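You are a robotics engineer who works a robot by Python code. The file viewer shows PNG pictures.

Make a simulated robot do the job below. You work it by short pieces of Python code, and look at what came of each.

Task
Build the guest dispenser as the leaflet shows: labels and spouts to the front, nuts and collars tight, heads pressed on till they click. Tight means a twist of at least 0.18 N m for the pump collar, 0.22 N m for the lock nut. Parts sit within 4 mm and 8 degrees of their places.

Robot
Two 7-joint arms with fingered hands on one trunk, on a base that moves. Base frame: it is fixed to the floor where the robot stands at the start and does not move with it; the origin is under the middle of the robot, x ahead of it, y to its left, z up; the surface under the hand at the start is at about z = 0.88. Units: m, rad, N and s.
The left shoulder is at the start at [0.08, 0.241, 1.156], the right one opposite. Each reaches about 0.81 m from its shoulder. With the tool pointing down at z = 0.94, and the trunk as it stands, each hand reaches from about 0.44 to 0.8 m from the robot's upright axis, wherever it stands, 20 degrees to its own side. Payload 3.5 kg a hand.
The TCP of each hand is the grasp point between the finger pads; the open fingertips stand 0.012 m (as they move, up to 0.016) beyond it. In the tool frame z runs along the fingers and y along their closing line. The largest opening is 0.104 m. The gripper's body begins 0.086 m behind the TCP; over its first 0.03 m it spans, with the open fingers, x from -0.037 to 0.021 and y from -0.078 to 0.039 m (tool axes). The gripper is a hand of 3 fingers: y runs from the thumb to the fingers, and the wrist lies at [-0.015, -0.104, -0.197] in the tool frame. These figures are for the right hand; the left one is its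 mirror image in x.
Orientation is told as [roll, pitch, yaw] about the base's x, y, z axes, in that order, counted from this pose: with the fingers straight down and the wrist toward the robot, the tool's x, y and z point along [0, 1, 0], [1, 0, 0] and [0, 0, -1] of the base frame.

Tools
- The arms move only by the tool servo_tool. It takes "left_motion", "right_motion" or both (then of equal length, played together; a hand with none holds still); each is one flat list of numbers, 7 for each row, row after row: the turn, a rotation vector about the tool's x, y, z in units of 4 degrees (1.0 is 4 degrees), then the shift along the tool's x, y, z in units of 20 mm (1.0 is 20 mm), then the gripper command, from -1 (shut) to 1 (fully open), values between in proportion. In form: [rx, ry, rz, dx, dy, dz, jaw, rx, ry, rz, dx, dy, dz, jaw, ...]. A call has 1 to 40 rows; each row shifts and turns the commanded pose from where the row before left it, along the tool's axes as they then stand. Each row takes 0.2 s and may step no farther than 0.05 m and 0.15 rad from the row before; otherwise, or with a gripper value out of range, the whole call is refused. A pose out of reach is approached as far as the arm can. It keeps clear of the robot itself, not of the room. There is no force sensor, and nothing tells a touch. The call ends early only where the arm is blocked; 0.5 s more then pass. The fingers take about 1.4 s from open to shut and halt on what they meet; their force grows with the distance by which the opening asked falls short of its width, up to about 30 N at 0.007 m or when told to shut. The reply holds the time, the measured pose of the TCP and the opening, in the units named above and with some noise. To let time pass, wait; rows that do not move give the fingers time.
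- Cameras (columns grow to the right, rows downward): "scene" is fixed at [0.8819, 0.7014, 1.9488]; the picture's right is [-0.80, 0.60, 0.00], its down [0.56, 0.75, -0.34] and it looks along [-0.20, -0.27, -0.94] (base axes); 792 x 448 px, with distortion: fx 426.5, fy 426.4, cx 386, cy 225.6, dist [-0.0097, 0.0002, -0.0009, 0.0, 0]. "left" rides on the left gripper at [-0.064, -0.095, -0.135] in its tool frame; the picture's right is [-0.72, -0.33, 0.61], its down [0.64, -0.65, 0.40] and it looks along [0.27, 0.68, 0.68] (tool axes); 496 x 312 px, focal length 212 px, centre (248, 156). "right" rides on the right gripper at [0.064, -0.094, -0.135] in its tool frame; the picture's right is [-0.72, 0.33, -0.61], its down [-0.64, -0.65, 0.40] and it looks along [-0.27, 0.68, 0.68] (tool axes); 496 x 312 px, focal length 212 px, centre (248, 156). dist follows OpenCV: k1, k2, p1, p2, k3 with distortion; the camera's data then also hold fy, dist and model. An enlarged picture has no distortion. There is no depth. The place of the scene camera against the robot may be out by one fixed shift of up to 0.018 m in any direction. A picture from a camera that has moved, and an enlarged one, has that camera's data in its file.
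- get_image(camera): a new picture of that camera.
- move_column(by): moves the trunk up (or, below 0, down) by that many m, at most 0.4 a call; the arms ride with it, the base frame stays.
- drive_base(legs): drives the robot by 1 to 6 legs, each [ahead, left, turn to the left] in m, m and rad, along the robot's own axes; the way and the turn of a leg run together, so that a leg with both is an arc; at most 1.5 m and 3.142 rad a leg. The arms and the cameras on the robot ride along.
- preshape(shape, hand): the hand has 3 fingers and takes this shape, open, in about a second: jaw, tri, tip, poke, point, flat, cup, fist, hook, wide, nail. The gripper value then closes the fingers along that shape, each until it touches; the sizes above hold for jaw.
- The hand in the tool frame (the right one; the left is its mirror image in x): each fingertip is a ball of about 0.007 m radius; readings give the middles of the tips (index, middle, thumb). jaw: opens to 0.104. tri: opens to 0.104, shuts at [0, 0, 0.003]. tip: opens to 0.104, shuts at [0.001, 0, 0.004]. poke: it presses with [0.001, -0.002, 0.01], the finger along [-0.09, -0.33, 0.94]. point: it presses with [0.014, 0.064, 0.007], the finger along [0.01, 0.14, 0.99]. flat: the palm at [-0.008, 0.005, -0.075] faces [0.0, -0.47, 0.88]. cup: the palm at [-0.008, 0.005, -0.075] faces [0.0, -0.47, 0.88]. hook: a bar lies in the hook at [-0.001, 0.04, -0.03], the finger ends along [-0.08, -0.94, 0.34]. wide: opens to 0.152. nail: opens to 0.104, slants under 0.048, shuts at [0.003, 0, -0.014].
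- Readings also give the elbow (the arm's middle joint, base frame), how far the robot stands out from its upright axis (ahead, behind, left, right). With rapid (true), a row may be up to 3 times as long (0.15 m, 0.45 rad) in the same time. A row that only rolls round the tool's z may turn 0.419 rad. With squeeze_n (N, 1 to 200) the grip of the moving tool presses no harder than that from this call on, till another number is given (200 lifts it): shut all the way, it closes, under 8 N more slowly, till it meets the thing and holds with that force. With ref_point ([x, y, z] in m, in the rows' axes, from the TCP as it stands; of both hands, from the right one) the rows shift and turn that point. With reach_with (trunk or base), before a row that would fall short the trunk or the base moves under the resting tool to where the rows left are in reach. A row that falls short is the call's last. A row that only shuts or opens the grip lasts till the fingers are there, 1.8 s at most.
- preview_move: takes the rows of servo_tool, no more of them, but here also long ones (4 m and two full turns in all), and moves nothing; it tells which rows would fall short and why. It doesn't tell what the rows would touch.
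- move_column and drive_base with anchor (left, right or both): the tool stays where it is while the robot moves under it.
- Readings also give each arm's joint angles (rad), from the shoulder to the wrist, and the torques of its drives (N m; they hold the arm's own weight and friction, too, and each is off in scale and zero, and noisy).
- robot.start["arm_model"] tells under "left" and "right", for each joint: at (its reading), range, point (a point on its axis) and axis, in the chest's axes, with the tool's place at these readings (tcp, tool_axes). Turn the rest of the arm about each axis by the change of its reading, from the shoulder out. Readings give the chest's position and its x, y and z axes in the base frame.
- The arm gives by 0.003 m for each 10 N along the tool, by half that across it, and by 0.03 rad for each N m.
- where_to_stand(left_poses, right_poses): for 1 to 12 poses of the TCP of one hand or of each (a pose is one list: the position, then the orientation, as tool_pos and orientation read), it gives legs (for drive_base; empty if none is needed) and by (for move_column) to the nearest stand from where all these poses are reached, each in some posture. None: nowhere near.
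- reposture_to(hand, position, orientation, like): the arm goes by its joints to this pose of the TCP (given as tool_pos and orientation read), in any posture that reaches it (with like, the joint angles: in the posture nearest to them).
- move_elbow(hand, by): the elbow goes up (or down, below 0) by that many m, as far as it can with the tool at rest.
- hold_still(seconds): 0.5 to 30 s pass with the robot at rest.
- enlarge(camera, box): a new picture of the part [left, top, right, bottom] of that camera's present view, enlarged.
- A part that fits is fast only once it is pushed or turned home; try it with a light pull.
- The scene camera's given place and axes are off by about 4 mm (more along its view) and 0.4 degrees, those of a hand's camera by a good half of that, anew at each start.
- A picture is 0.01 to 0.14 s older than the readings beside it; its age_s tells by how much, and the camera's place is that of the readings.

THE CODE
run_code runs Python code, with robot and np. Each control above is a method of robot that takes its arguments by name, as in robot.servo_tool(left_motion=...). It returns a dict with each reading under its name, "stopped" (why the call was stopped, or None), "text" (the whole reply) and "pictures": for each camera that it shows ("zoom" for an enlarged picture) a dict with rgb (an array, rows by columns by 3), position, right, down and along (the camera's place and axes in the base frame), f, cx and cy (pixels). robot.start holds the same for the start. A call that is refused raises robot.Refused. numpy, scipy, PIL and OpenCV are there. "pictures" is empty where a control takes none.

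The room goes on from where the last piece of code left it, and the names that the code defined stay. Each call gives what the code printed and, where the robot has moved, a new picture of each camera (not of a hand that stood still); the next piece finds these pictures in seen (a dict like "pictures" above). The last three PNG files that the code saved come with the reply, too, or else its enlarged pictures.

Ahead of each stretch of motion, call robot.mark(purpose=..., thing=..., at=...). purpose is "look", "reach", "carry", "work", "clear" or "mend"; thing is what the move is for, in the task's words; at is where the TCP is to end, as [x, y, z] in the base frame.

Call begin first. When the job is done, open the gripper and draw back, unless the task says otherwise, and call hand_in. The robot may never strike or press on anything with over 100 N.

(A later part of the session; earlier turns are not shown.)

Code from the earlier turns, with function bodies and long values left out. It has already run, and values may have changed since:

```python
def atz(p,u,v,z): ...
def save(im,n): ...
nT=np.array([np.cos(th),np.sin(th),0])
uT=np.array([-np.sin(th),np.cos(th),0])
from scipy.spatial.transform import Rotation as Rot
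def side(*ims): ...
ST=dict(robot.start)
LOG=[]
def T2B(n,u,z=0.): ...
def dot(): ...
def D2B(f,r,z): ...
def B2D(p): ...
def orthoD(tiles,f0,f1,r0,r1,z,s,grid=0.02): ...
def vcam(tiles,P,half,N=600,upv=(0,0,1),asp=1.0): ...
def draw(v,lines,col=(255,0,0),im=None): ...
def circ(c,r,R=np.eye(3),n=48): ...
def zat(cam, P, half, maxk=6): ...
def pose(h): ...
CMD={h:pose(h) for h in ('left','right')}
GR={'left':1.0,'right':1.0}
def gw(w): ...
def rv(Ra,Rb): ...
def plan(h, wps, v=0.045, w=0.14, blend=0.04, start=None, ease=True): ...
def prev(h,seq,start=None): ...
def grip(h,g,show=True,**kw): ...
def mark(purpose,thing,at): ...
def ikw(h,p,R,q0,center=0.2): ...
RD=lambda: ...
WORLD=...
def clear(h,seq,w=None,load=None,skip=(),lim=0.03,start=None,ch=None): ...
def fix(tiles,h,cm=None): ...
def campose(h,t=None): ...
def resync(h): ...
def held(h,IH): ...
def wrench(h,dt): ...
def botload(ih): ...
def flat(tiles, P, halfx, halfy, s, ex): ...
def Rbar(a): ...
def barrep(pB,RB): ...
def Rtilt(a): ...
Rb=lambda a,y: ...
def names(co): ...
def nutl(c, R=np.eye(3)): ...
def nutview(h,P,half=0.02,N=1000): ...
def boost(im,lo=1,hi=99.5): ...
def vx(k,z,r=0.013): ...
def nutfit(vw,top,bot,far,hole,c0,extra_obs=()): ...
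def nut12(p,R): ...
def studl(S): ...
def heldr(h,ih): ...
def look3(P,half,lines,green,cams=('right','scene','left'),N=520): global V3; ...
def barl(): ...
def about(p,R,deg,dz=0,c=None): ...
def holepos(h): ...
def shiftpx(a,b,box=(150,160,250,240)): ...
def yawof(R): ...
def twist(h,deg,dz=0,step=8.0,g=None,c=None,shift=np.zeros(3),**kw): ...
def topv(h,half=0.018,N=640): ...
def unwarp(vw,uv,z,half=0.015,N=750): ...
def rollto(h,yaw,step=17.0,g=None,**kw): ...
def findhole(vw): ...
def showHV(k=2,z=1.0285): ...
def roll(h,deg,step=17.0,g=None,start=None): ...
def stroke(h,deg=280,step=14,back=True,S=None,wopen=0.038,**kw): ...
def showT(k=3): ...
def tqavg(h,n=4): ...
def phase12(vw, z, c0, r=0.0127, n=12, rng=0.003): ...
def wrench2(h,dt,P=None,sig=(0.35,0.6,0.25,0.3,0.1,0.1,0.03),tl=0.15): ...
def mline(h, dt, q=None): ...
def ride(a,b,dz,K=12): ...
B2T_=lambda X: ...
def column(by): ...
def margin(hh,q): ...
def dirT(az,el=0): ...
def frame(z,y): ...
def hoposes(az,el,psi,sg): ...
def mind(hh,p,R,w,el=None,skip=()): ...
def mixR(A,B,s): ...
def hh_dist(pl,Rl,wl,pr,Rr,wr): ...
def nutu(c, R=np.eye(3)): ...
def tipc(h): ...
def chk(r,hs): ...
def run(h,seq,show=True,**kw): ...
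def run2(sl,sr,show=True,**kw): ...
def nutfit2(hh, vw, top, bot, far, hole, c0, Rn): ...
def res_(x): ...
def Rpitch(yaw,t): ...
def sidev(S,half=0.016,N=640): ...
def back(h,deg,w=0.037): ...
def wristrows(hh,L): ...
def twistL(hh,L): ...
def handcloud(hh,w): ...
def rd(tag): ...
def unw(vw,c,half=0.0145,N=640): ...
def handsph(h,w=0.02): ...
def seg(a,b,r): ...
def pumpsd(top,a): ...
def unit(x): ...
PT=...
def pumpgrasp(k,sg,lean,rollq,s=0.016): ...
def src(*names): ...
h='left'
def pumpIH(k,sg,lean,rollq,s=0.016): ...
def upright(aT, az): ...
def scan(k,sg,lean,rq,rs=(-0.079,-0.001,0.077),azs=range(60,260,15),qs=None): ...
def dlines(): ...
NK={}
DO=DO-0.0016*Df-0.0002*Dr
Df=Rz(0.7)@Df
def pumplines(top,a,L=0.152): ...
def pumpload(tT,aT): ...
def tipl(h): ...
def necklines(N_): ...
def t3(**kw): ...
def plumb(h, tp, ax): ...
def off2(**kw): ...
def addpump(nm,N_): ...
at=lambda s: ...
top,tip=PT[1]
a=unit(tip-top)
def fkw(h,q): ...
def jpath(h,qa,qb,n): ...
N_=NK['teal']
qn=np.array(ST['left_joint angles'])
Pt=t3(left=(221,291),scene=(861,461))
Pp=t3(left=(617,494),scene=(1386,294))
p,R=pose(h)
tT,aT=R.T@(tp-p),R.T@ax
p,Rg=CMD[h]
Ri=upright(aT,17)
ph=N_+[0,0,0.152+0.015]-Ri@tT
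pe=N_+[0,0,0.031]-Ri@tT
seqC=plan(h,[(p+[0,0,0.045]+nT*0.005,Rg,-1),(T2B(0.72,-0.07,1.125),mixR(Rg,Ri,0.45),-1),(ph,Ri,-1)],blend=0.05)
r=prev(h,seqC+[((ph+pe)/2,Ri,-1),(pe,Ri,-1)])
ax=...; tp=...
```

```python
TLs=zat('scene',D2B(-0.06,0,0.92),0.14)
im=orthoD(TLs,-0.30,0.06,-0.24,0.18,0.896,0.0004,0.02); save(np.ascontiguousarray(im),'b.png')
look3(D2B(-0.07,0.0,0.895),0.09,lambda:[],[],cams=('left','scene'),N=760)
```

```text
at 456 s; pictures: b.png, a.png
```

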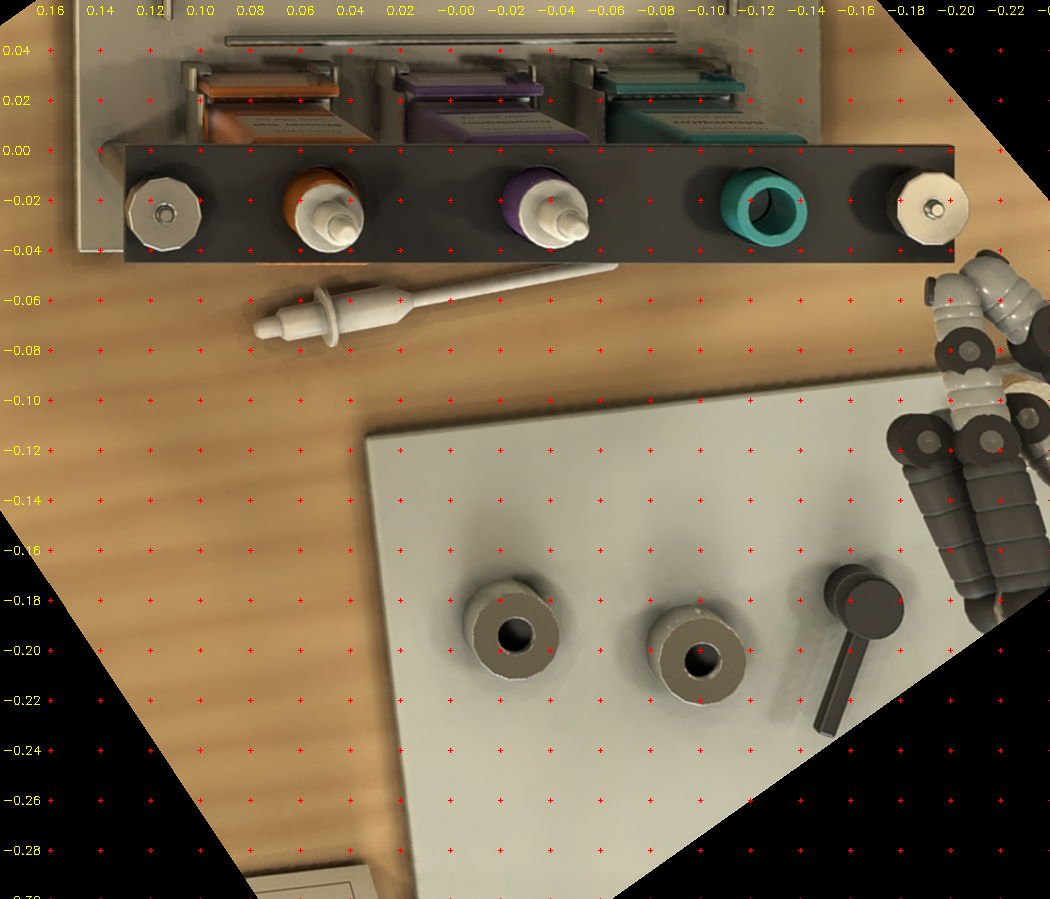

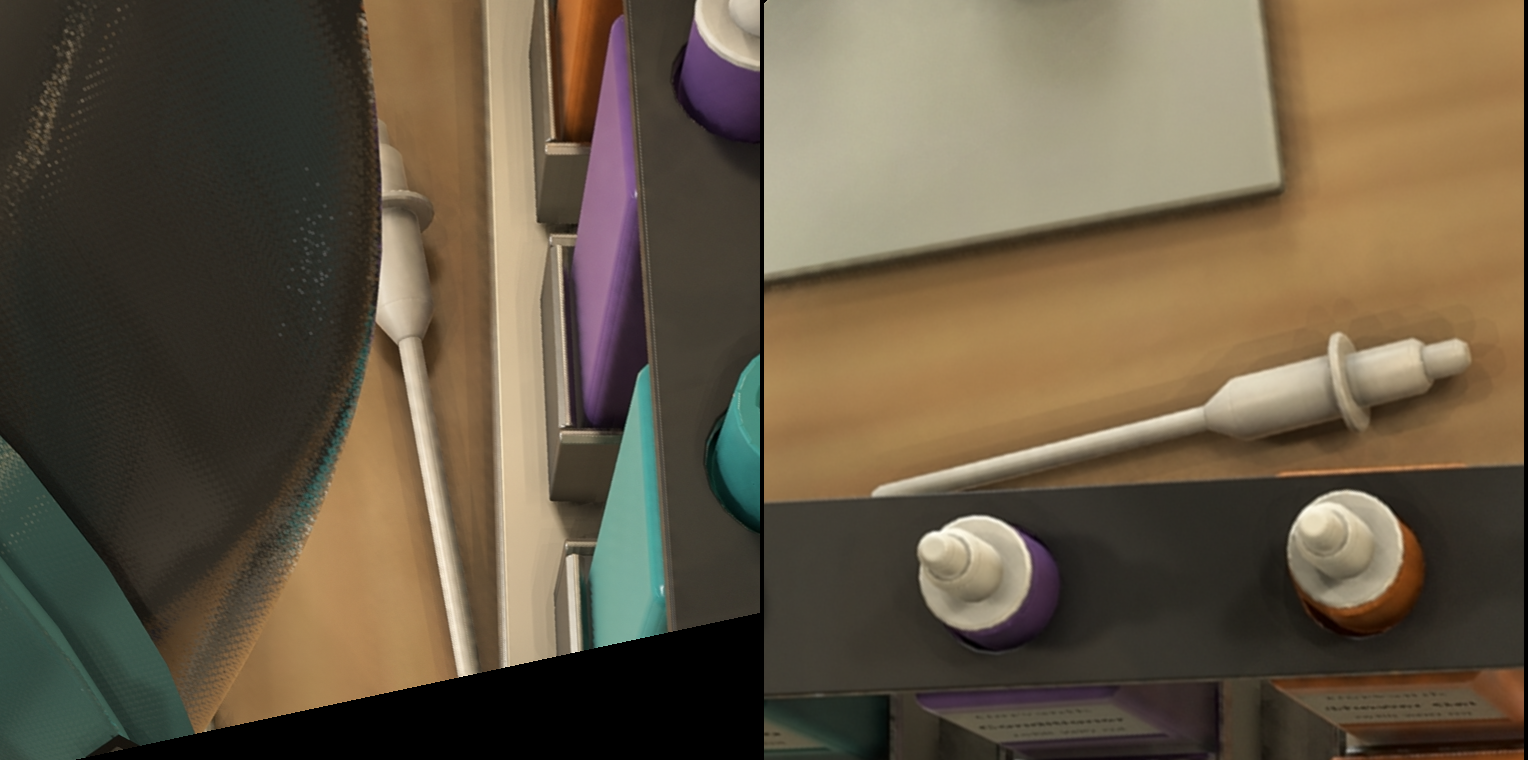

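```python
Pc=t3(left=(410,340),scene=(1207,418)); vs=V3['scene']
Pf=atz(vs,1350-764,382,0.896); Pp=atz(vs,1469-764,354,0.8982); Pt=atz(vs,873-764,497,0.887)
print(B2D(Pf),B2D(Pp),B2D(Pt),np.linalg.norm(Pp-Pf),np.linalg.norm(Pp-Pt))
PT[4]=(Pp,Pt); top,tip=PT[4]; a=unit(tip-top)
for L in LOG[-22:]: print(L['time_s'],L['left_grip_width'],L['left_fingertips'][0],L['left_fingertips'][2])
# refresh the obstacle model
def boxD(f0,f1,r0,r1,z0,z1):
    c=np.array([(f0+f1)/2,(r0+r1)/2,(z0+z1)/2]); e=np.array([f1-f0,r1-r0,z1-z0])/2; O=DO.copy(); M=RD()
    def f(P):
        d=np.abs((P-O)@M-c)-e; return np.linalg.norm(np.maximum(d,0),axis=1)+np.minimum(d.max(1),0)
    return f
def boxT(n0,n1,u0,u1,z0,z1):
    c=np.array([(n0+n1)/2,(u0+u1)/2,(z0+z1)/2]); e=np.array([n1-n0,u1-u0,z1-z0])/2; M=np.array([nT,uT,[0,0,1]]).T
    def f(P):
        d=np.abs(P@M-c)-e; return np.linalg.norm(np.maximum(d,0),axis=1)+np.minimum(d.max(1),0)
    return f
WORLD['bar']=boxD(-0.021,0.021,-0.147,0.147,1.007,1.011); WORLD['plate']=boxD(-0.041,0.112,-0.149,0.149,0.884,0.891)
WORLD['table']=boxT(0.2,1.025,-1.0,1.0,0.8,0.884); WORLD['matL']=boxT(0.385,0.771,-0.26,0.055,0.88,0.889); WORLD['matR']=boxT(0.62,1.01,0.225,0.6,0.88,0.889)
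for lean in (0,8,16):
    for rq in (-15,-20,-25,-30):
        pg,Rg,tT3,aT3=pumpIH(4,1,lean,rq,s=0.0185); pg=pg-Rg[:,2]*0.0015; print(lean,rq,end=' ')
        clear(h,[(pg,Rg,0)],w=0.022,start=(pg+[0,0,0.06]-Df*0.01,Rg),lim=0.02)
dot()
```

```text
[-0.062   0.0142  0.8895] [0.87, 0.87]
[-0.06650537  0.0500913   0.896     ] [-0.07108493  0.07886888  0.8982    ] [-0.04672279 -0.06968492  0.887     ] 0.029222617434827056 0.15095425009588123
403.5 0.0688 [-0.0091, 0.0415, 0.0035] [-0.0003, -0.0428, 0.0032]
404.4 0.0958 [-0.0004, 0.057, 0.0029] [0.0, -0.0596, 0.0015]
413.6 0.0371 [0.0004, 0.0252, 0.0041] [-0.0001, -0.0268, 0.0031]
415.6 0.007 [-0.002, 0.0078, 0.0046] [0.0003, -0.0132, 0.0032]
416.8 0.0067 [-0.002, 0.0078, 0.0046] [0.0003, -0.0132, 0.0032]
421.9 0.0063 [-0.002, 0.0078, 0.0046] [-0.0007, -0.0133, 0.0028]
424.1 0.0063 [-0.002, 0.0078, 0.0046] [-0.0007, -0.0133, 0.0028]
425.8 0.0063 [-0.002, 0.0078, 0.0046] [0.0001, -0.013, 0.0029]
426.6 0.0063 [-0.002, 0.0078, 0.0046] [0.0001, -0.013, 0.0029]
428.3 0.0314 [-0.0004, 0.0242, 0.0042] [-0.0001, -0.0252, 0.0032]
432.1 0.0314 [-0.0004, 0.0242, 0.0042] [-0.0001, -0.0252, 0.0032]
433.6 0.028 [-0.0003, 0.0219, 0.0043] [-0.0001, -0.0225, 0.0023]
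434.3 0.025 [-0.0011, 0.0147, 0.0025] [-0.0009, -0.018, 0.0022]
435.9 0.0059 [-0.0017, 0.0091, 0.0042] [-0.0002, -0.0121, 0.0018]
437.3 0.0054 [-0.0017, 0.0091, 0.0042] [0.0001, -0.0121, 0.0025]
440.8 0.0054 [-0.0017, 0.0091, 0.0042] [0.0001, -0.0118, 0.0017]
442.9 0.0056 [-0.0026, 0.0022, 0.0025] [0.0012, -0.0063, 0.0007]
447.8 0.0276 [0.0003, 0.0211, 0.0034] [-0.0003, -0.022, 0.0037]
449.2 0.0227 [0.0002, 0.0179, 0.0044] [-0.0009, -0.0183, 0.0014]
450.8 0.0082 [-0.0013, 0.0095, 0.0039] [-0.0006, -0.0138, 0.0026]
451.8 0.0045 [-0.0014, 0.0098, 0.0053] [-0.0002, -0.0143, 0.004]
455.7 0.0 [-0.0019, 0.0054, 0.0033] [-0.0006, -0.007, 0.0024]
0 -15 clear: {'table': (1, 1, 'z0.00'), 'plate': (8, 1, 'z0.00'), 'wells': (8, 1, 'z-0.01'), 'postR': (14, 1, 'z-0.14'), 'bar': (3, 1, 'z-0.13'), 'nutR': (18, 1, 'z-0.14'), 'purple': (11, 1, 'z-0.12'), 'orange': (6, 1, 'z-0.10'), 'pump_orange': (6, 1, 'z-0.17'), 'pump_purple': (5, 1, 'z-0.17')} wrist dist 0.50..0.50 rows 1
0 -20 clear: {'table': (0, 1, 'z0.00'), 'plate': (10, 1, 'z0.00'), 'wells': (10, 1, 'z-0.01'), 'bar': (13, 1, 'z-0.13'), 'purple': (19, 1, 'z-0.12'), 'orange': (16, 1, 'z-0.10'), 'pump_orange': (18, 1, 'z-0.17'), 'pump_purple': (14, 1, 'z-0.17'), 'matL': (19, 1, 'z-0.01')} wrist dist 0.51..0.51 rows 1
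0 -25 clear: {'table': (-2, 1, 'z0.00'), 'plate': (11, 1, 'z0.00'), 'wells': (13, 1, 'z-0.01'), 'orange': (19, 1, 'z-0.01'), 'matL': (17, 1, 'z-0.01')} wrist dist 0.52..0.52 rows 1
0 -30 clear: {'table': (-3, 1, 'z0.00'), 'plate': (13, 1, 'z0.00'), 'wells': (16, 1, 'z-0.01'), 'matL': (17, 1, 'z-0.01')} wrist dist 0.54..0.54 rows 1
8 -15 clear: {'table': (1, 1, 'z0.00'), 'plate': (8, 1, 'z0.00'), 'wells': (9, 1, 'z-0.01'), 'postR': (6, 1, 'z-0.14'), 'bar': (7, 1, 'z-0.13'), 'nutR': (10, 1, 'z-0.14'), 'orange': (8, 1, 'z-0.14'), 'pump_orange': (-2, 1, 'z-0.17')} wrist dist 0.52..0.52 rows 1
8 -20 clear: {'table': (0, 1, 'z0.00'), 'plate': (10, 1, 'z0.00'), 'wells': (11, 1, 'z-0.01'), 'postR': (18, 1, 'z-0.14'), 'bar': (17, 1, 'z-0.13'), 'orange': (17, 1, 'z-0.01'), 'pump_orange': (11, 1, 'z-0.17')} wrist dist 0.53..0.53 rows 1
8 -25 clear: {'table': (-2, 1, 'z0.00'), 'plate': (11, 1, 'z0.00'), 'wells': (13, 1, 'z-0.01'), 'orange': (19, 1, 'z-0.01'), 'matL': (19, 1, 'z-0.01')} wrist dist 0.54..0.54 rows 1
8 -30 clear: {'table': (-3, 1, 'z0.00'), 'plate': (13, 1, 'z0.00'), 'wells': (16, 1, 'z-0.01'), 'matL': (19, 1, 'z-0.01')} wrist dist 0.56..0.56 rows 1
16 -15 clear: {'table': (1, 1, 'z0.00'), 'plate': (8, 1, 'z0.00'), 'wells': (9, 1, 'z-0.01'), 'postR': (9, 1, 'z-0.14'), 'bar': (8, 1, 'z-0.13'), 'nutR': (7, 1, 'z-0.14'), 'orange': (7, 1, 'z-0.14'), 'pump_orange': (-3, 1, 'z-0.15')} wrist dist 0.54..0.54 rows 1
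16 -20 clear: {'table': (0, 1, 'z0.00'), 'plate': (10, 1, 'z0.00'), 'wells': (11, 1, 'z-0.01'), 'postR': (17, 1, 'z-0.14'), 'bar': (19, 1, 'z-0.13'), 'nutR': (16, 1, 'z-0.14'), 'orange': (17, 1, 'z-0.01'), 'pump_orange': (11, 1, 'z-0.17')} wrist dist 0.55..0.55 rows 1
16 -25 clear: {'table': (-2, 1, 'z0.00'), 'plate': (11, 1, 'z0.00'), 'wells': (14, 1, 'z-0.01'), 'orange': (19, 1, 'z-0.01')} wrist dist 0.56..0.56 rows 1
16 -30 clear: {'table': (-3, 1, 'z0.00'), 'plate': (13, 1, 'z0.00'), 'wells': (16, 1, 'z-0.01')} wrist dist 0.57..0.57 rows 1
at 456 s; pictures: dot.png
```

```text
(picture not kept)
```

```python
print(ST['time_s'])
h='left'; top,tip=PT[4]; a=unit(tip-top)
pg,Rg,tT3,aT3=pumpIH(4,1,15,-21,s=0.0185); pg=pg-Rg[:,2]*0.0012
hov=pg+[0,0,0.03]-Df*0.006
p,R=CMD[h]; N_=NK['teal']
print(np.degrees(np.linalg.norm(rv(R,Rg))))
seqA=plan(h,[(D2B(-0.10,-0.02,1.12),mixR(R,Rg,0.55),gw(0.015)),(pg+[0,0,0.10]-Df*0.025,Rg,gw(0.024)),(hov,Rg,gw(0.024),0.025)],blend=0.05)
clear(h,seqA,lim=0.04)
Ri=upright(aT3,17); ph=N_+[0,0,0.152+0.015]-Ri@tT3; pe=N_+[0,0,0.031]-Ri@tT3
seqC=plan(h,[(pg+[0,0,0.08]-Df*0.02,Rg,-1),(D2B(-0.10,0.0,1.12),mixR(Rg,Ri,0.4),-1),(D2B(-0.05,-0.065,1.185),mixR(Rg,Ri,0.9),-1),(ph,Ri,-1)],blend=0.05,start=(pg,Rg))
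clear(h,seqC,w=0.014,load=pumpload(tT3,aT3),lim=0.04,start=(pg,Rg))
prev(h,seqA[1::2]+[seqA[-1],(pg,Rg,0)]+seqC+[((ph+pe)/2,Ri,-1),(pe,Ri,-1)]); dot()
```

```text
455.7
99.18586186428817
clear: {'table': (29, 17, 'z0.00'), 'plate': (39, 17, 'z0.00'), 'wells': (24, 17, 'z0.00'), 'bar': (27, 17, 'z-0.06'), 'orange': (23, 17, 'z-0.01'), 'pump_orange': (32, 17, 'z-0.14'), 'matL': (37, 17, 'z-0.00')} wrist dist 0.50..0.55 rows 17
clear: {'table': (3, 1, 'z0.00'), 'plate': (4, 1, 'load'), 'wells': (15, 1, 'z-0.01'), 'postR': (20, 1, 'z-0.14'), 'bar': (22, 1, 'z-0.10'), 'nutR': (20, 1, 'z-0.14'), 'teal': (12, 17, 'load'), 'purple': (30, 1, 'load'), 'orange': (21, 1, 'z-0.01'), 'pump_orange': (15, 1, 'z-0.15'), 'matL': (24, 1, 'z-0.01')} wrist dist 0.50..0.55 rows 17
29 rows: every row is in reach
left fingertips at the last pose, as now bent (base frame): [[0.817, 0.3, 1.036], [0.78, 0.255, 1.04], [0.824, 0.29, 1.035]]
at 456 s; pictures: scene, dot.png
```

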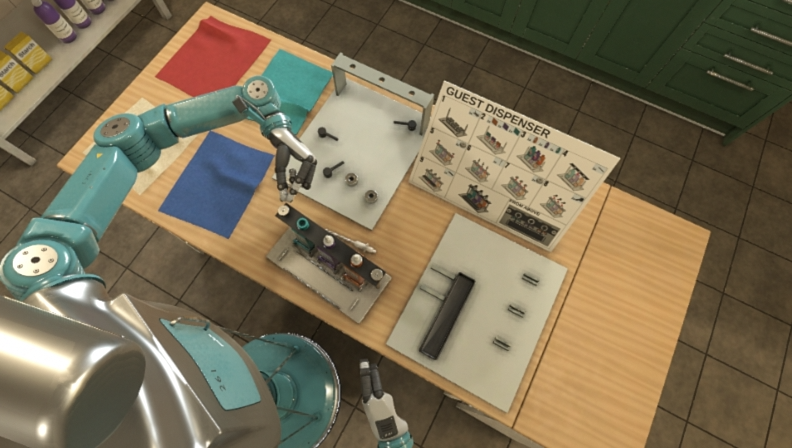

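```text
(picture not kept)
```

```python
mark('mend','pump',pg)
run(h,seqA,squeeze_n=4); resync(h)
qn=np.array(ST['left_joint angles']); q,e,el=ikw(h,pg,Rg,qn,center=0); print(q.round(2),el.round(3),mind(h,pg,Rg,0.022,el,skip=('table','plate','wells')))
look3(top+a*0.025,0.04,lambda:pumplines(top,a),tipl(h),cams=('left','scene'),N=760)
```

```text
t 459.6 left T [0.8109 0.0763 0.9301] D [-0.0766  0.0604  0.9301] oriT [  10.7   21.3 -179.2] w 0.0228 | err mm [-1.   0.3 -0.8] deg [-0.07 -0.45 -0.13] 
   q [1.445, -0.033, -1.772, 0.902, 1.218, -1.382, 1.293] tq [14.81, -0.63, 5.19, -0.16, -0.35, 0.03, 0.07] el [ 0.94 -0.15  1.22] chest z 1.292 stopped: None
tcp vs cam [ 0.1 -1.1 -0. ] [-0.11 -0.15 -0.09]
[ 1.39 -0.05 -1.8   0.88  1.19 -1.34  1.31] [ 0.943 -0.15   1.211] (np.float64(0.013), 'pump_orange')
at 460 s; pictures: scene, left, a.png
```

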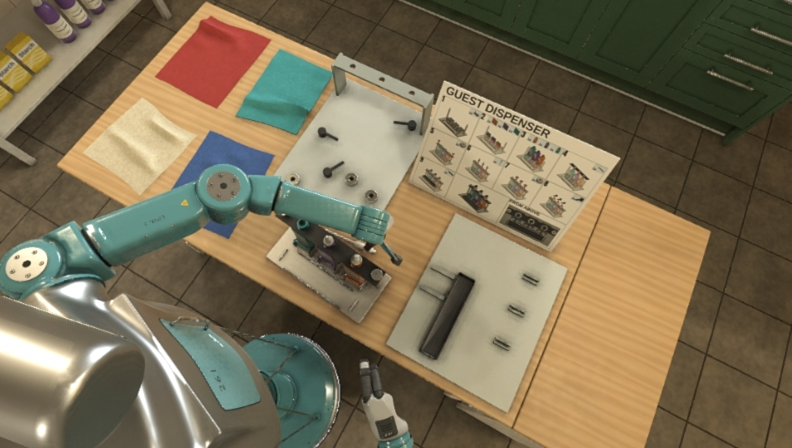

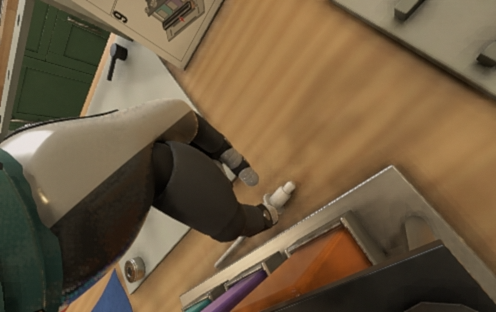

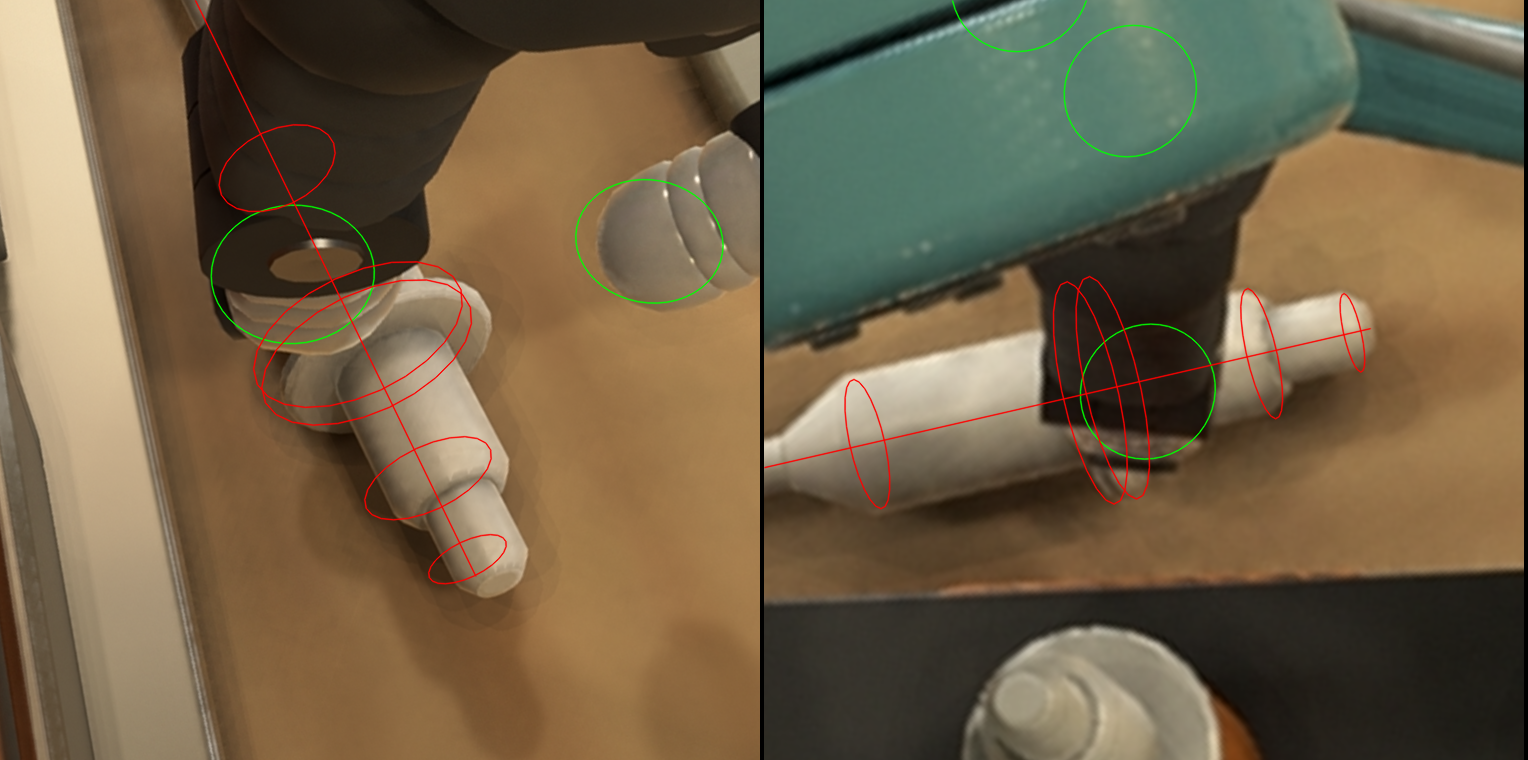

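```python
seqB=plan(h,[(pg+[0,0,0.008]-Df*0.001,Rg,gw(0.022),0.012),(pg,Rg,gw(0.021),0.004)],blend=0.005)
clear(h,seqB); run(h,seqB); print(ST['left_fingertips'])
def handview(h,P=(0,0,0.003),half=0.025,N=700):
    # picture of the hand camera, posed in the tool frame
    p,R=CMD[h]; tl=fix(zat(h,p+R@np.array(P),half),h,cm=(np.zeros(3),np.eye(3)))
    return vcam(tl,np.array(P,float),half,N,upv=(0,0.6,-0.4))
def tipsph(v,h):
    out=[]
    for t in ST[h+'_fingertips']:
        d=unit(np.array(t)-v['position']); e=unit(np.cross(d,[1,0,0])); out.append(circ(t,0.007,np.array([e,np.cross(d,e),d]).T))
    return out
vh=handview(h); pa=np.mean([pose(h)[0]]+[campose(h)[0] for _ in range(4)],0); R=pose(h)[1]; print(B2D(pa).round(4),B2D(pg).round(4))
tT,aT=R.T@(top-pa),R.T@a; print(tT+aT*0.0185)
save(draw(vh,pumplines(tT,aT),im=draw(vh,tipsph(vh,h),(0,255,0))),'a.png')
```

```text
clear: {'table': (-1, 5, 'z0.00'), 'plate': (10, 5, 'z0.00'), 'wells': (12, 5, 'z-0.01'), 'postR': (19, 5, 'z-0.14'), 'bar': (20, 5, 'z-0.13'), 'nutR': (18, 5, 'z-0.14'), 'orange': (18, 5, 'z-0.01'), 'pump_orange': (13, 5, 'z-0.17'), 'matL': (22, 5, 'z-0.01')} wrist dist 0.55..0.55 rows 5
t 460.8 left T [0.8178 0.0747 0.9004] D [-0.0696  0.0597  0.9004] oriT [  10.1   20.9 -179.4] w 0.0212 | err mm [-0.1 -0.6 -0.5] deg [ 0.24  0.14 -0.15] 
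   q [1.365, -0.028, -1.726, 0.904, 1.121, -1.365, 1.309] tq [13.85, -1.09, 5.27, 0.25, -0.41, 0.02, 0.06] el [ 0.94 -0.15  1.2 ] chest z 1.2906 stopped: None
[[0.0003, 0.0182, 0.0042], [0.0087, -0.0043, -0.0469], [0.0006, -0.0181, 0.0027]]
[-0.0692  0.06    0.8997] [-0.0696  0.0602  0.9009]
[-0.00109827 -0.00011612  0.00298349]
at 461 s; pictures: scene, left, a.png
```

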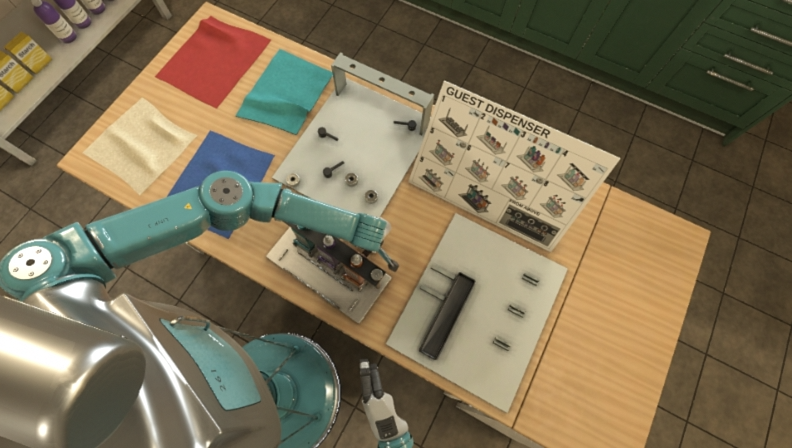

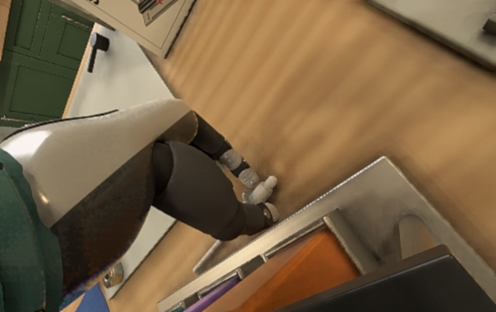

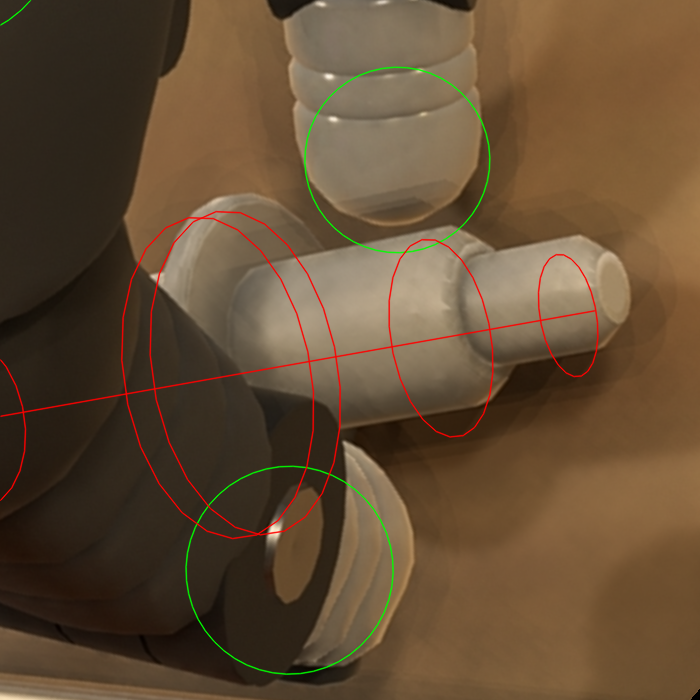

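```python
p,R=CMD[h]; run(h,[(p-R[:,2]*0.001,R,GR[h])],show=False); grip(h,-1,squeeze_n=4); print(ST['left_fingertips'])
vh=handview(h); save(draw(vh,pumplines(tT+[0,0,0.001],aT),im=draw(vh,tipsph(vh,h),(0,255,0))),'a.png')
```

```text
t 462.9 left T [0.8171 0.0746 0.9005] D [-0.0703  0.0595  0.9005] oriT [  10.1   20.9 -179.4] w 0.0074 | err mm [-0.4 -0.9 -1.3] deg [ 0.24  0.14 -0.15] 
   q [1.339, -0.033, -1.681, 0.883, 1.077, -1.381, 1.288] tq [13.79, -1.56, 5.25, 0.07, -0.31, -0.02, 0.02] el [ 0.94 -0.16  1.2 ] chest z 1.2925 stopped: None
[[-0.0008, 0.0094, 0.004], [0.0092, -0.0037, -0.0514], [-0.0001, -0.0111, 0.0023]]
at 463 s; pictures: scene, left, a.png
```

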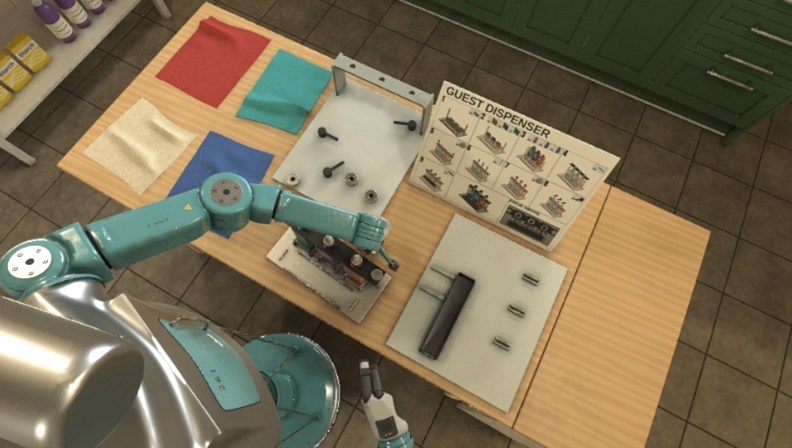

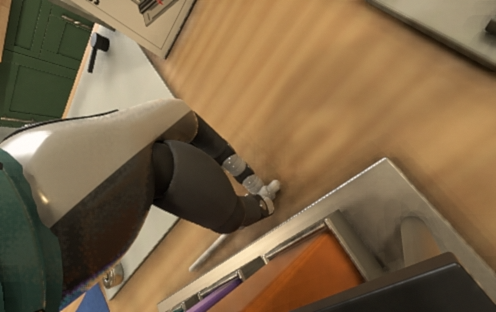

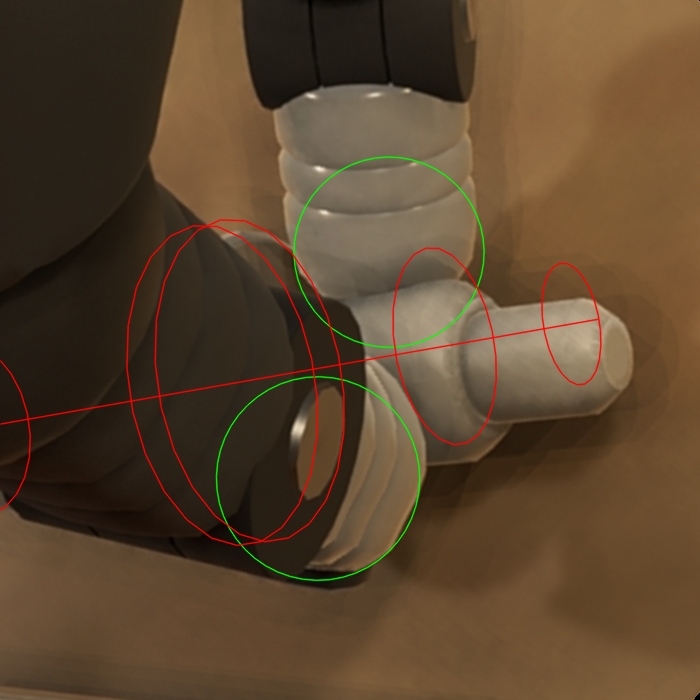

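```python
p,R=CMD[h]; run(h,plan(h,[(p+[0,0,0.015]-Df*0.003,R,-1,0.006)])); print(ST['left_fingertips'])
vh2=handview(h); save(side(vh['rgb'],vh2['rgb']),'a.png')
```

```text
t 464.0 left T [0.8153 0.0761 0.9163] D [-0.0723  0.0607  0.9163] oriT [  10.1   20.9 -179.4] w 0.0 | err mm [ 0.7  0.3 -0.5] deg [ 0.24  0.14 -0.15] 
   q [1.363, -0.023, -1.663, 0.909, 1.086, -1.412, 1.288] tq [14.54, -1.0, 5.53, 0.37, -0.37, -0.06, 0.04] el [ 0.94 -0.16  1.2 ] chest z 1.2925 stopped: None
[[-0.0017, 0.0057, 0.0044], [0.0075, -0.004, -0.0469], [-0.0003, -0.0077, 0.0031]]
at 464 s; pictures: scene, left, a.png
```

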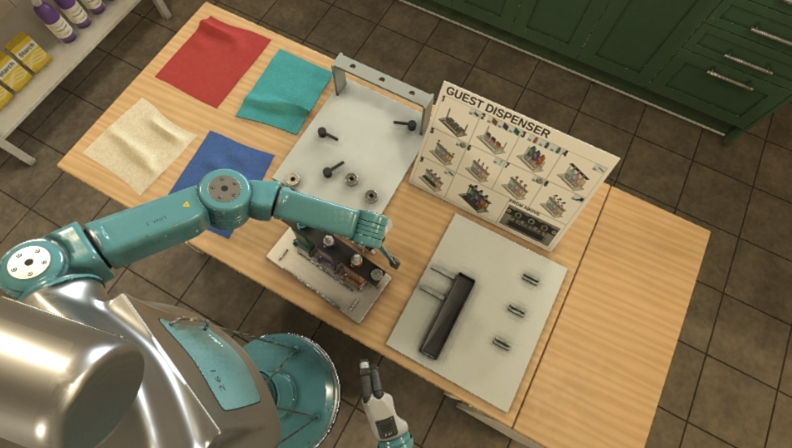

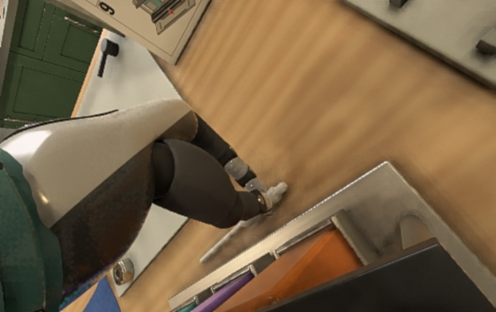

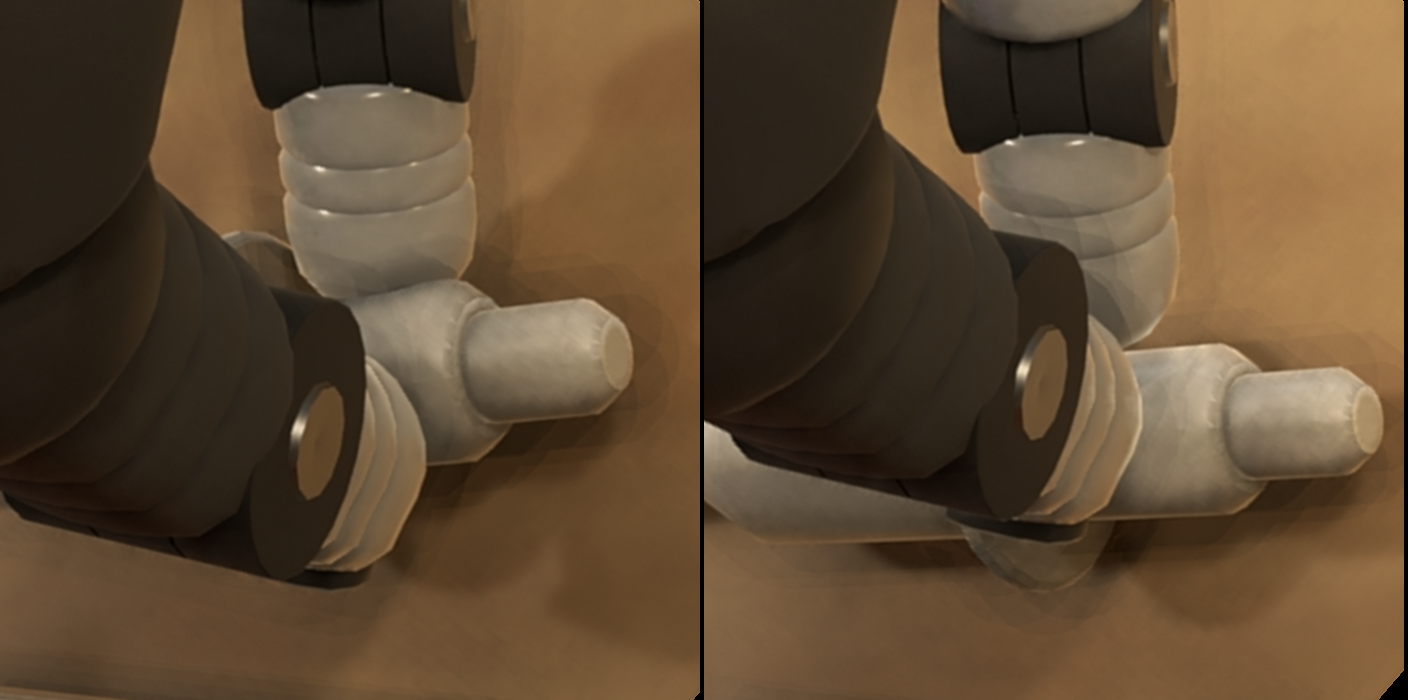

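```python
def avgpose(h,n=4):
    ps=[pose(h)]+[campose(h) for _ in range(n)]; return np.mean([x[0] for x in ps],0),Rot.from_matrix([x[1] for x in ps]).mean().as_matrix()
def toW(v,p,R):
    q=dict(v); q['position']=p+R@v['position']
    for k in ('right','down','along'): q[k]=R@v[k]
    return q
pa,Ra=avgpose(h); print(B2D(pa).round(4),B2D(CMD[h][0]).round(4))
vw=toW(vh2,pa,Ra)
Pp=atz(vw,664+2,419+0,0.8950); print('top',B2D(Pp).round(4),'was',B2D(top).round(4))
vb=vcam(fix(zat(h,top+a*0.07,0.09),h,cm=(pa,Ra)),top+a*0.07,0.09,760)
a2=unit(tip-Pp); save(draw(vb,pumplines(Pp,a2)),'a.png')
```

```text
[-0.0724  0.0612  0.916 ] [-0.073   0.0604  0.9168]
top [-0.0705  0.0778  0.895 ] was [-0.0711  0.0789  0.8982]
at 464 s; pictures: a.png
```

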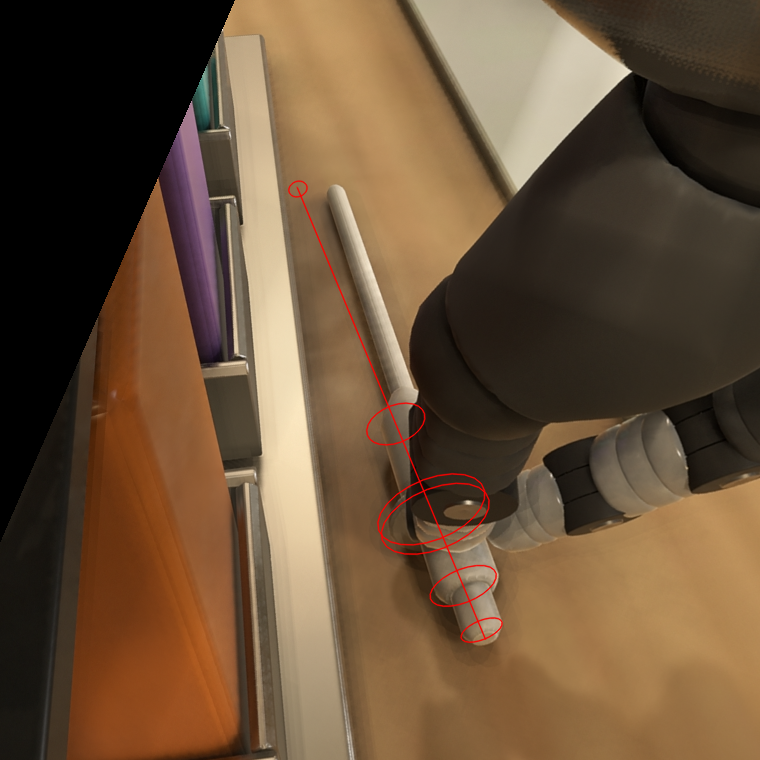

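```python
Pt=atz(vb,335,188,0.884); print(B2D(Pt).round(4),np.linalg.norm(Pt-Pp))
PT[4]=(Pp,Pt); top,tip=PT[4]; a=unit(tip-top)
pg,Rg,tT3,aT3=pumpIH(4,1,15,-21,s=0.0185); pg=pg-Rg[:,2]*0.0008; print(B2D(pg).round(4))
off=pa-CMD[h][0]; print(off)
p,R=CMD[h]
seqB=[(p,R,gw(0.022))]+plan(h,[(pg+[0,0,0.006]-off*[1,1,0],Rg,gw(0.021),0.008),(pg-off,Rg,gw(0.021),0.004)],blend=0.003); seqB=[(x,y,gw(0.022)) for x,y,_ in seqB]
clear(h,seqB); run(h,seqB,squeeze_n=6); print(ST['left_fingertips'])
vh=handview(h); pa,Ra=avgpose(h); print(B2D(pa).round(4))
tT,aT=Ra.T@(top-pa),Ra.T@a; print(tT+aT*0.0185)
save(draw(vh,pumplines(tT,aT),im=draw(vh,tipsph(vh,h),(0,255,0))),'a.png')
```

```text
[-0.0578 -0.0734  0.884 ] 0.15215117152897661
[-0.0703  0.0591  0.8973]
[ 0.00031702  0.00098182 -0.00081603]
clear: {'table': (-4, 5, 'z0.00'), 'plate': (9, 5, 'z0.00'), 'wells': (12, 5, 'z-0.01'), 'postR': (11, 5, 'z-0.14'), 'bar': (18, 5, 'z-0.14'), 'nutR': (11, 5, 'z-0.14'), 'orange': (18, 5, 'z-0.01'), 'pump_orange': (11, 5, 'z-0.17'), 'matL': (21, 5, 'z-0.01')} wrist dist 0.55..0.55 rows 5
t 466.0 left T [0.8156 0.0734 0.8974] D [-0.0717  0.0581  0.8974] oriT [ 10.3  20.5 176.6] w 0.023 | err mm [-0.7 -0.  -0.7] deg [0.04 0.54 0.28] 
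   q [1.333, -0.023, -1.682, 0.902, 1.054, -1.36, 1.236] tq [11.64, -2.66, 4.59, 0.07, 0.07, 0.02, -0.04] el [ 0.94 -0.16  1.2 ] chest z 1.2926 stopped: None
[[0.0006, 0.0167, 0.0044], [0.0075, -0.004, -0.0469], [0.0007, -0.0188, 0.0031]]
[-0.0708  0.0593  0.8981]
[-0.00086827 -0.00022579  0.00468906]
at 466 s; pictures: scene, left, a.png
```

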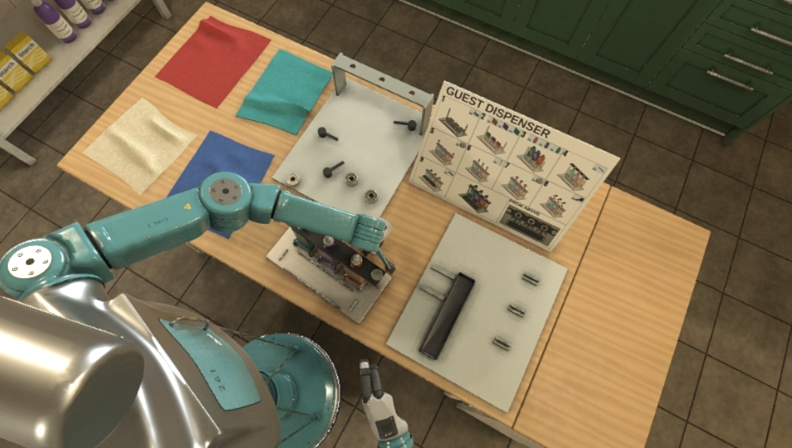

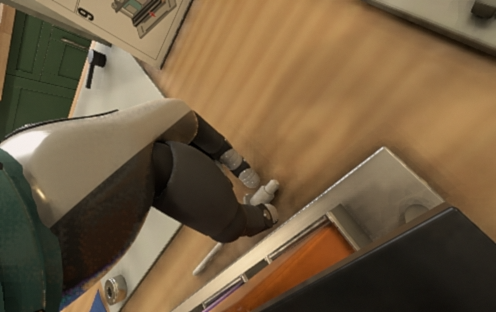

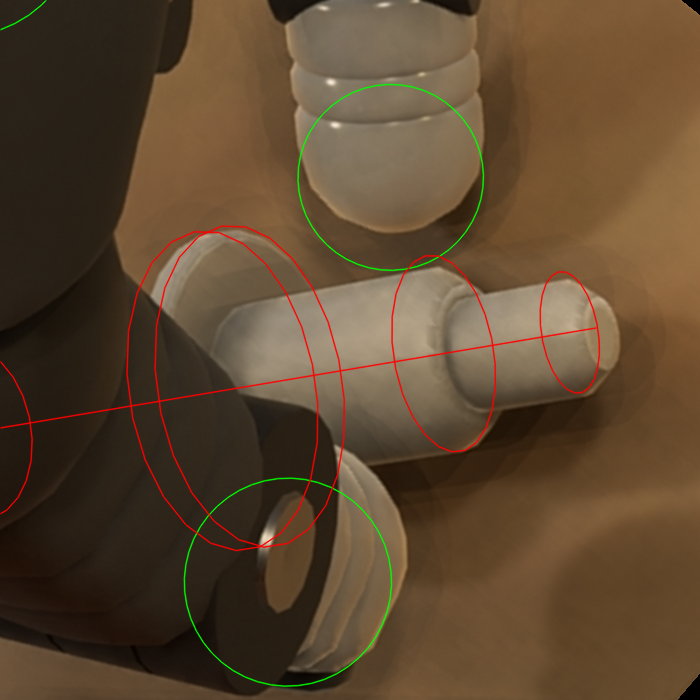

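```python
dt=np.array(LOG[-1]['left_joint torques'])-np.array([13.85,-1.09,5.27,0.25,-0.41,0.02,0.06]); print(wrench(h,dt))
grip(h,-1,squeeze_n=10); print(ST['left_fingertips'])
vh=handview(h); save(draw(vh,pumplines(tT,aT),im=draw(vh,tipsph(vh,h),(0,255,0))),'a.png')
```

```text
(array([-1.2, -1.2,  3.5]), array([0.09, 0.1 , 0.07]))
t 467.5 left T [0.816  0.0739 0.8961] D [-0.0713  0.0586  0.8961] oriT [ 10.4  20.7 176.6] w 0.0129 | err mm [-0.3  0.4 -2. ] deg [0.07 0.31 0.26] 
   q [1.33, -0.024, -1.684, 0.902, 1.054, -1.36, 1.236] tq [14.0, -1.84, 5.27, 0.04, -0.36, 0.0, 0.02] el [ 0.95 -0.16  1.2 ] chest z 1.2925 stopped: None
[[-0.0011, 0.0109, 0.0033], [0.0081, -0.0028, -0.0522], [-0.0004, -0.0119, 0.0017]]
at 468 s; pictures: scene, left, a.png
```

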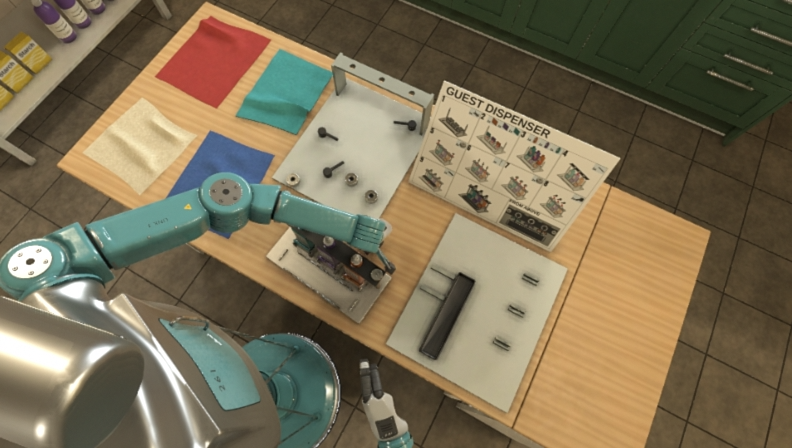

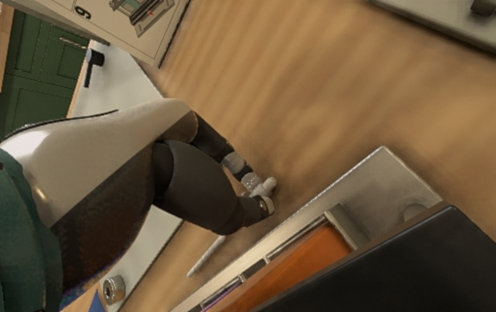

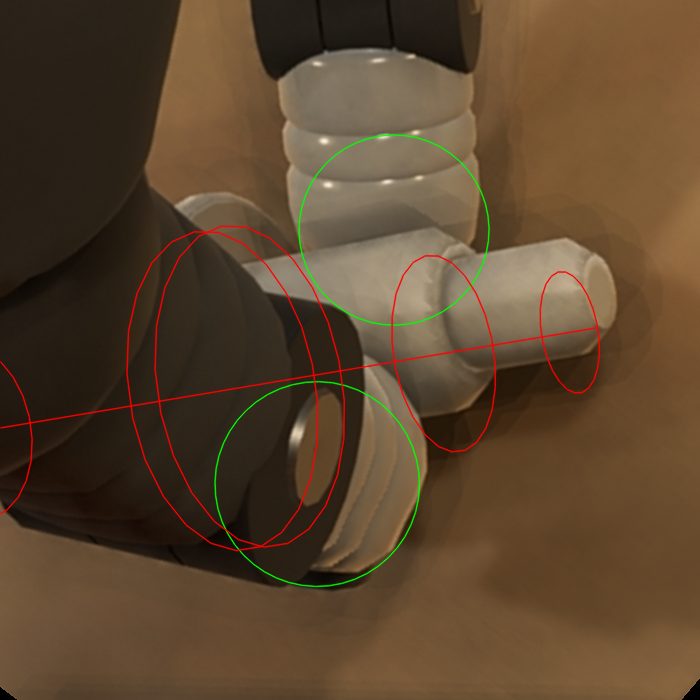

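```python
p,R=CMD[h]; run(h,plan(h,[(p+[0,0,0.017]-Df*0.003,R,-1,0.007)])); print(ST['left_fingertips'])
vh2=handview(h); save(side(vh['rgb'],vh2['rgb']),'a.png')
```

```text
t 468.7 left T [0.8131 0.075  0.9143] D [-0.0743  0.0594  0.9143] oriT [ 10.4  20.4 176.6] w 0.0128 | err mm [-0.2  1.2 -0.8] deg [-0.08  0.55  0.3 ] 
   q [1.36, -0.009, -1.663, 0.934, 1.065, -1.395, 1.23] tq [14.5, -1.0, 5.86, 0.42, -0.3, -0.07, 0.06] el [ 0.94 -0.16  1.21] chest z 1.2925 stopped: None
[[-0.0011, 0.0109, 0.0033], [0.0086, -0.0036, -0.0589], [-0.0004, -0.0119, 0.0017]]
at 469 s; pictures: scene, left, a.png
```

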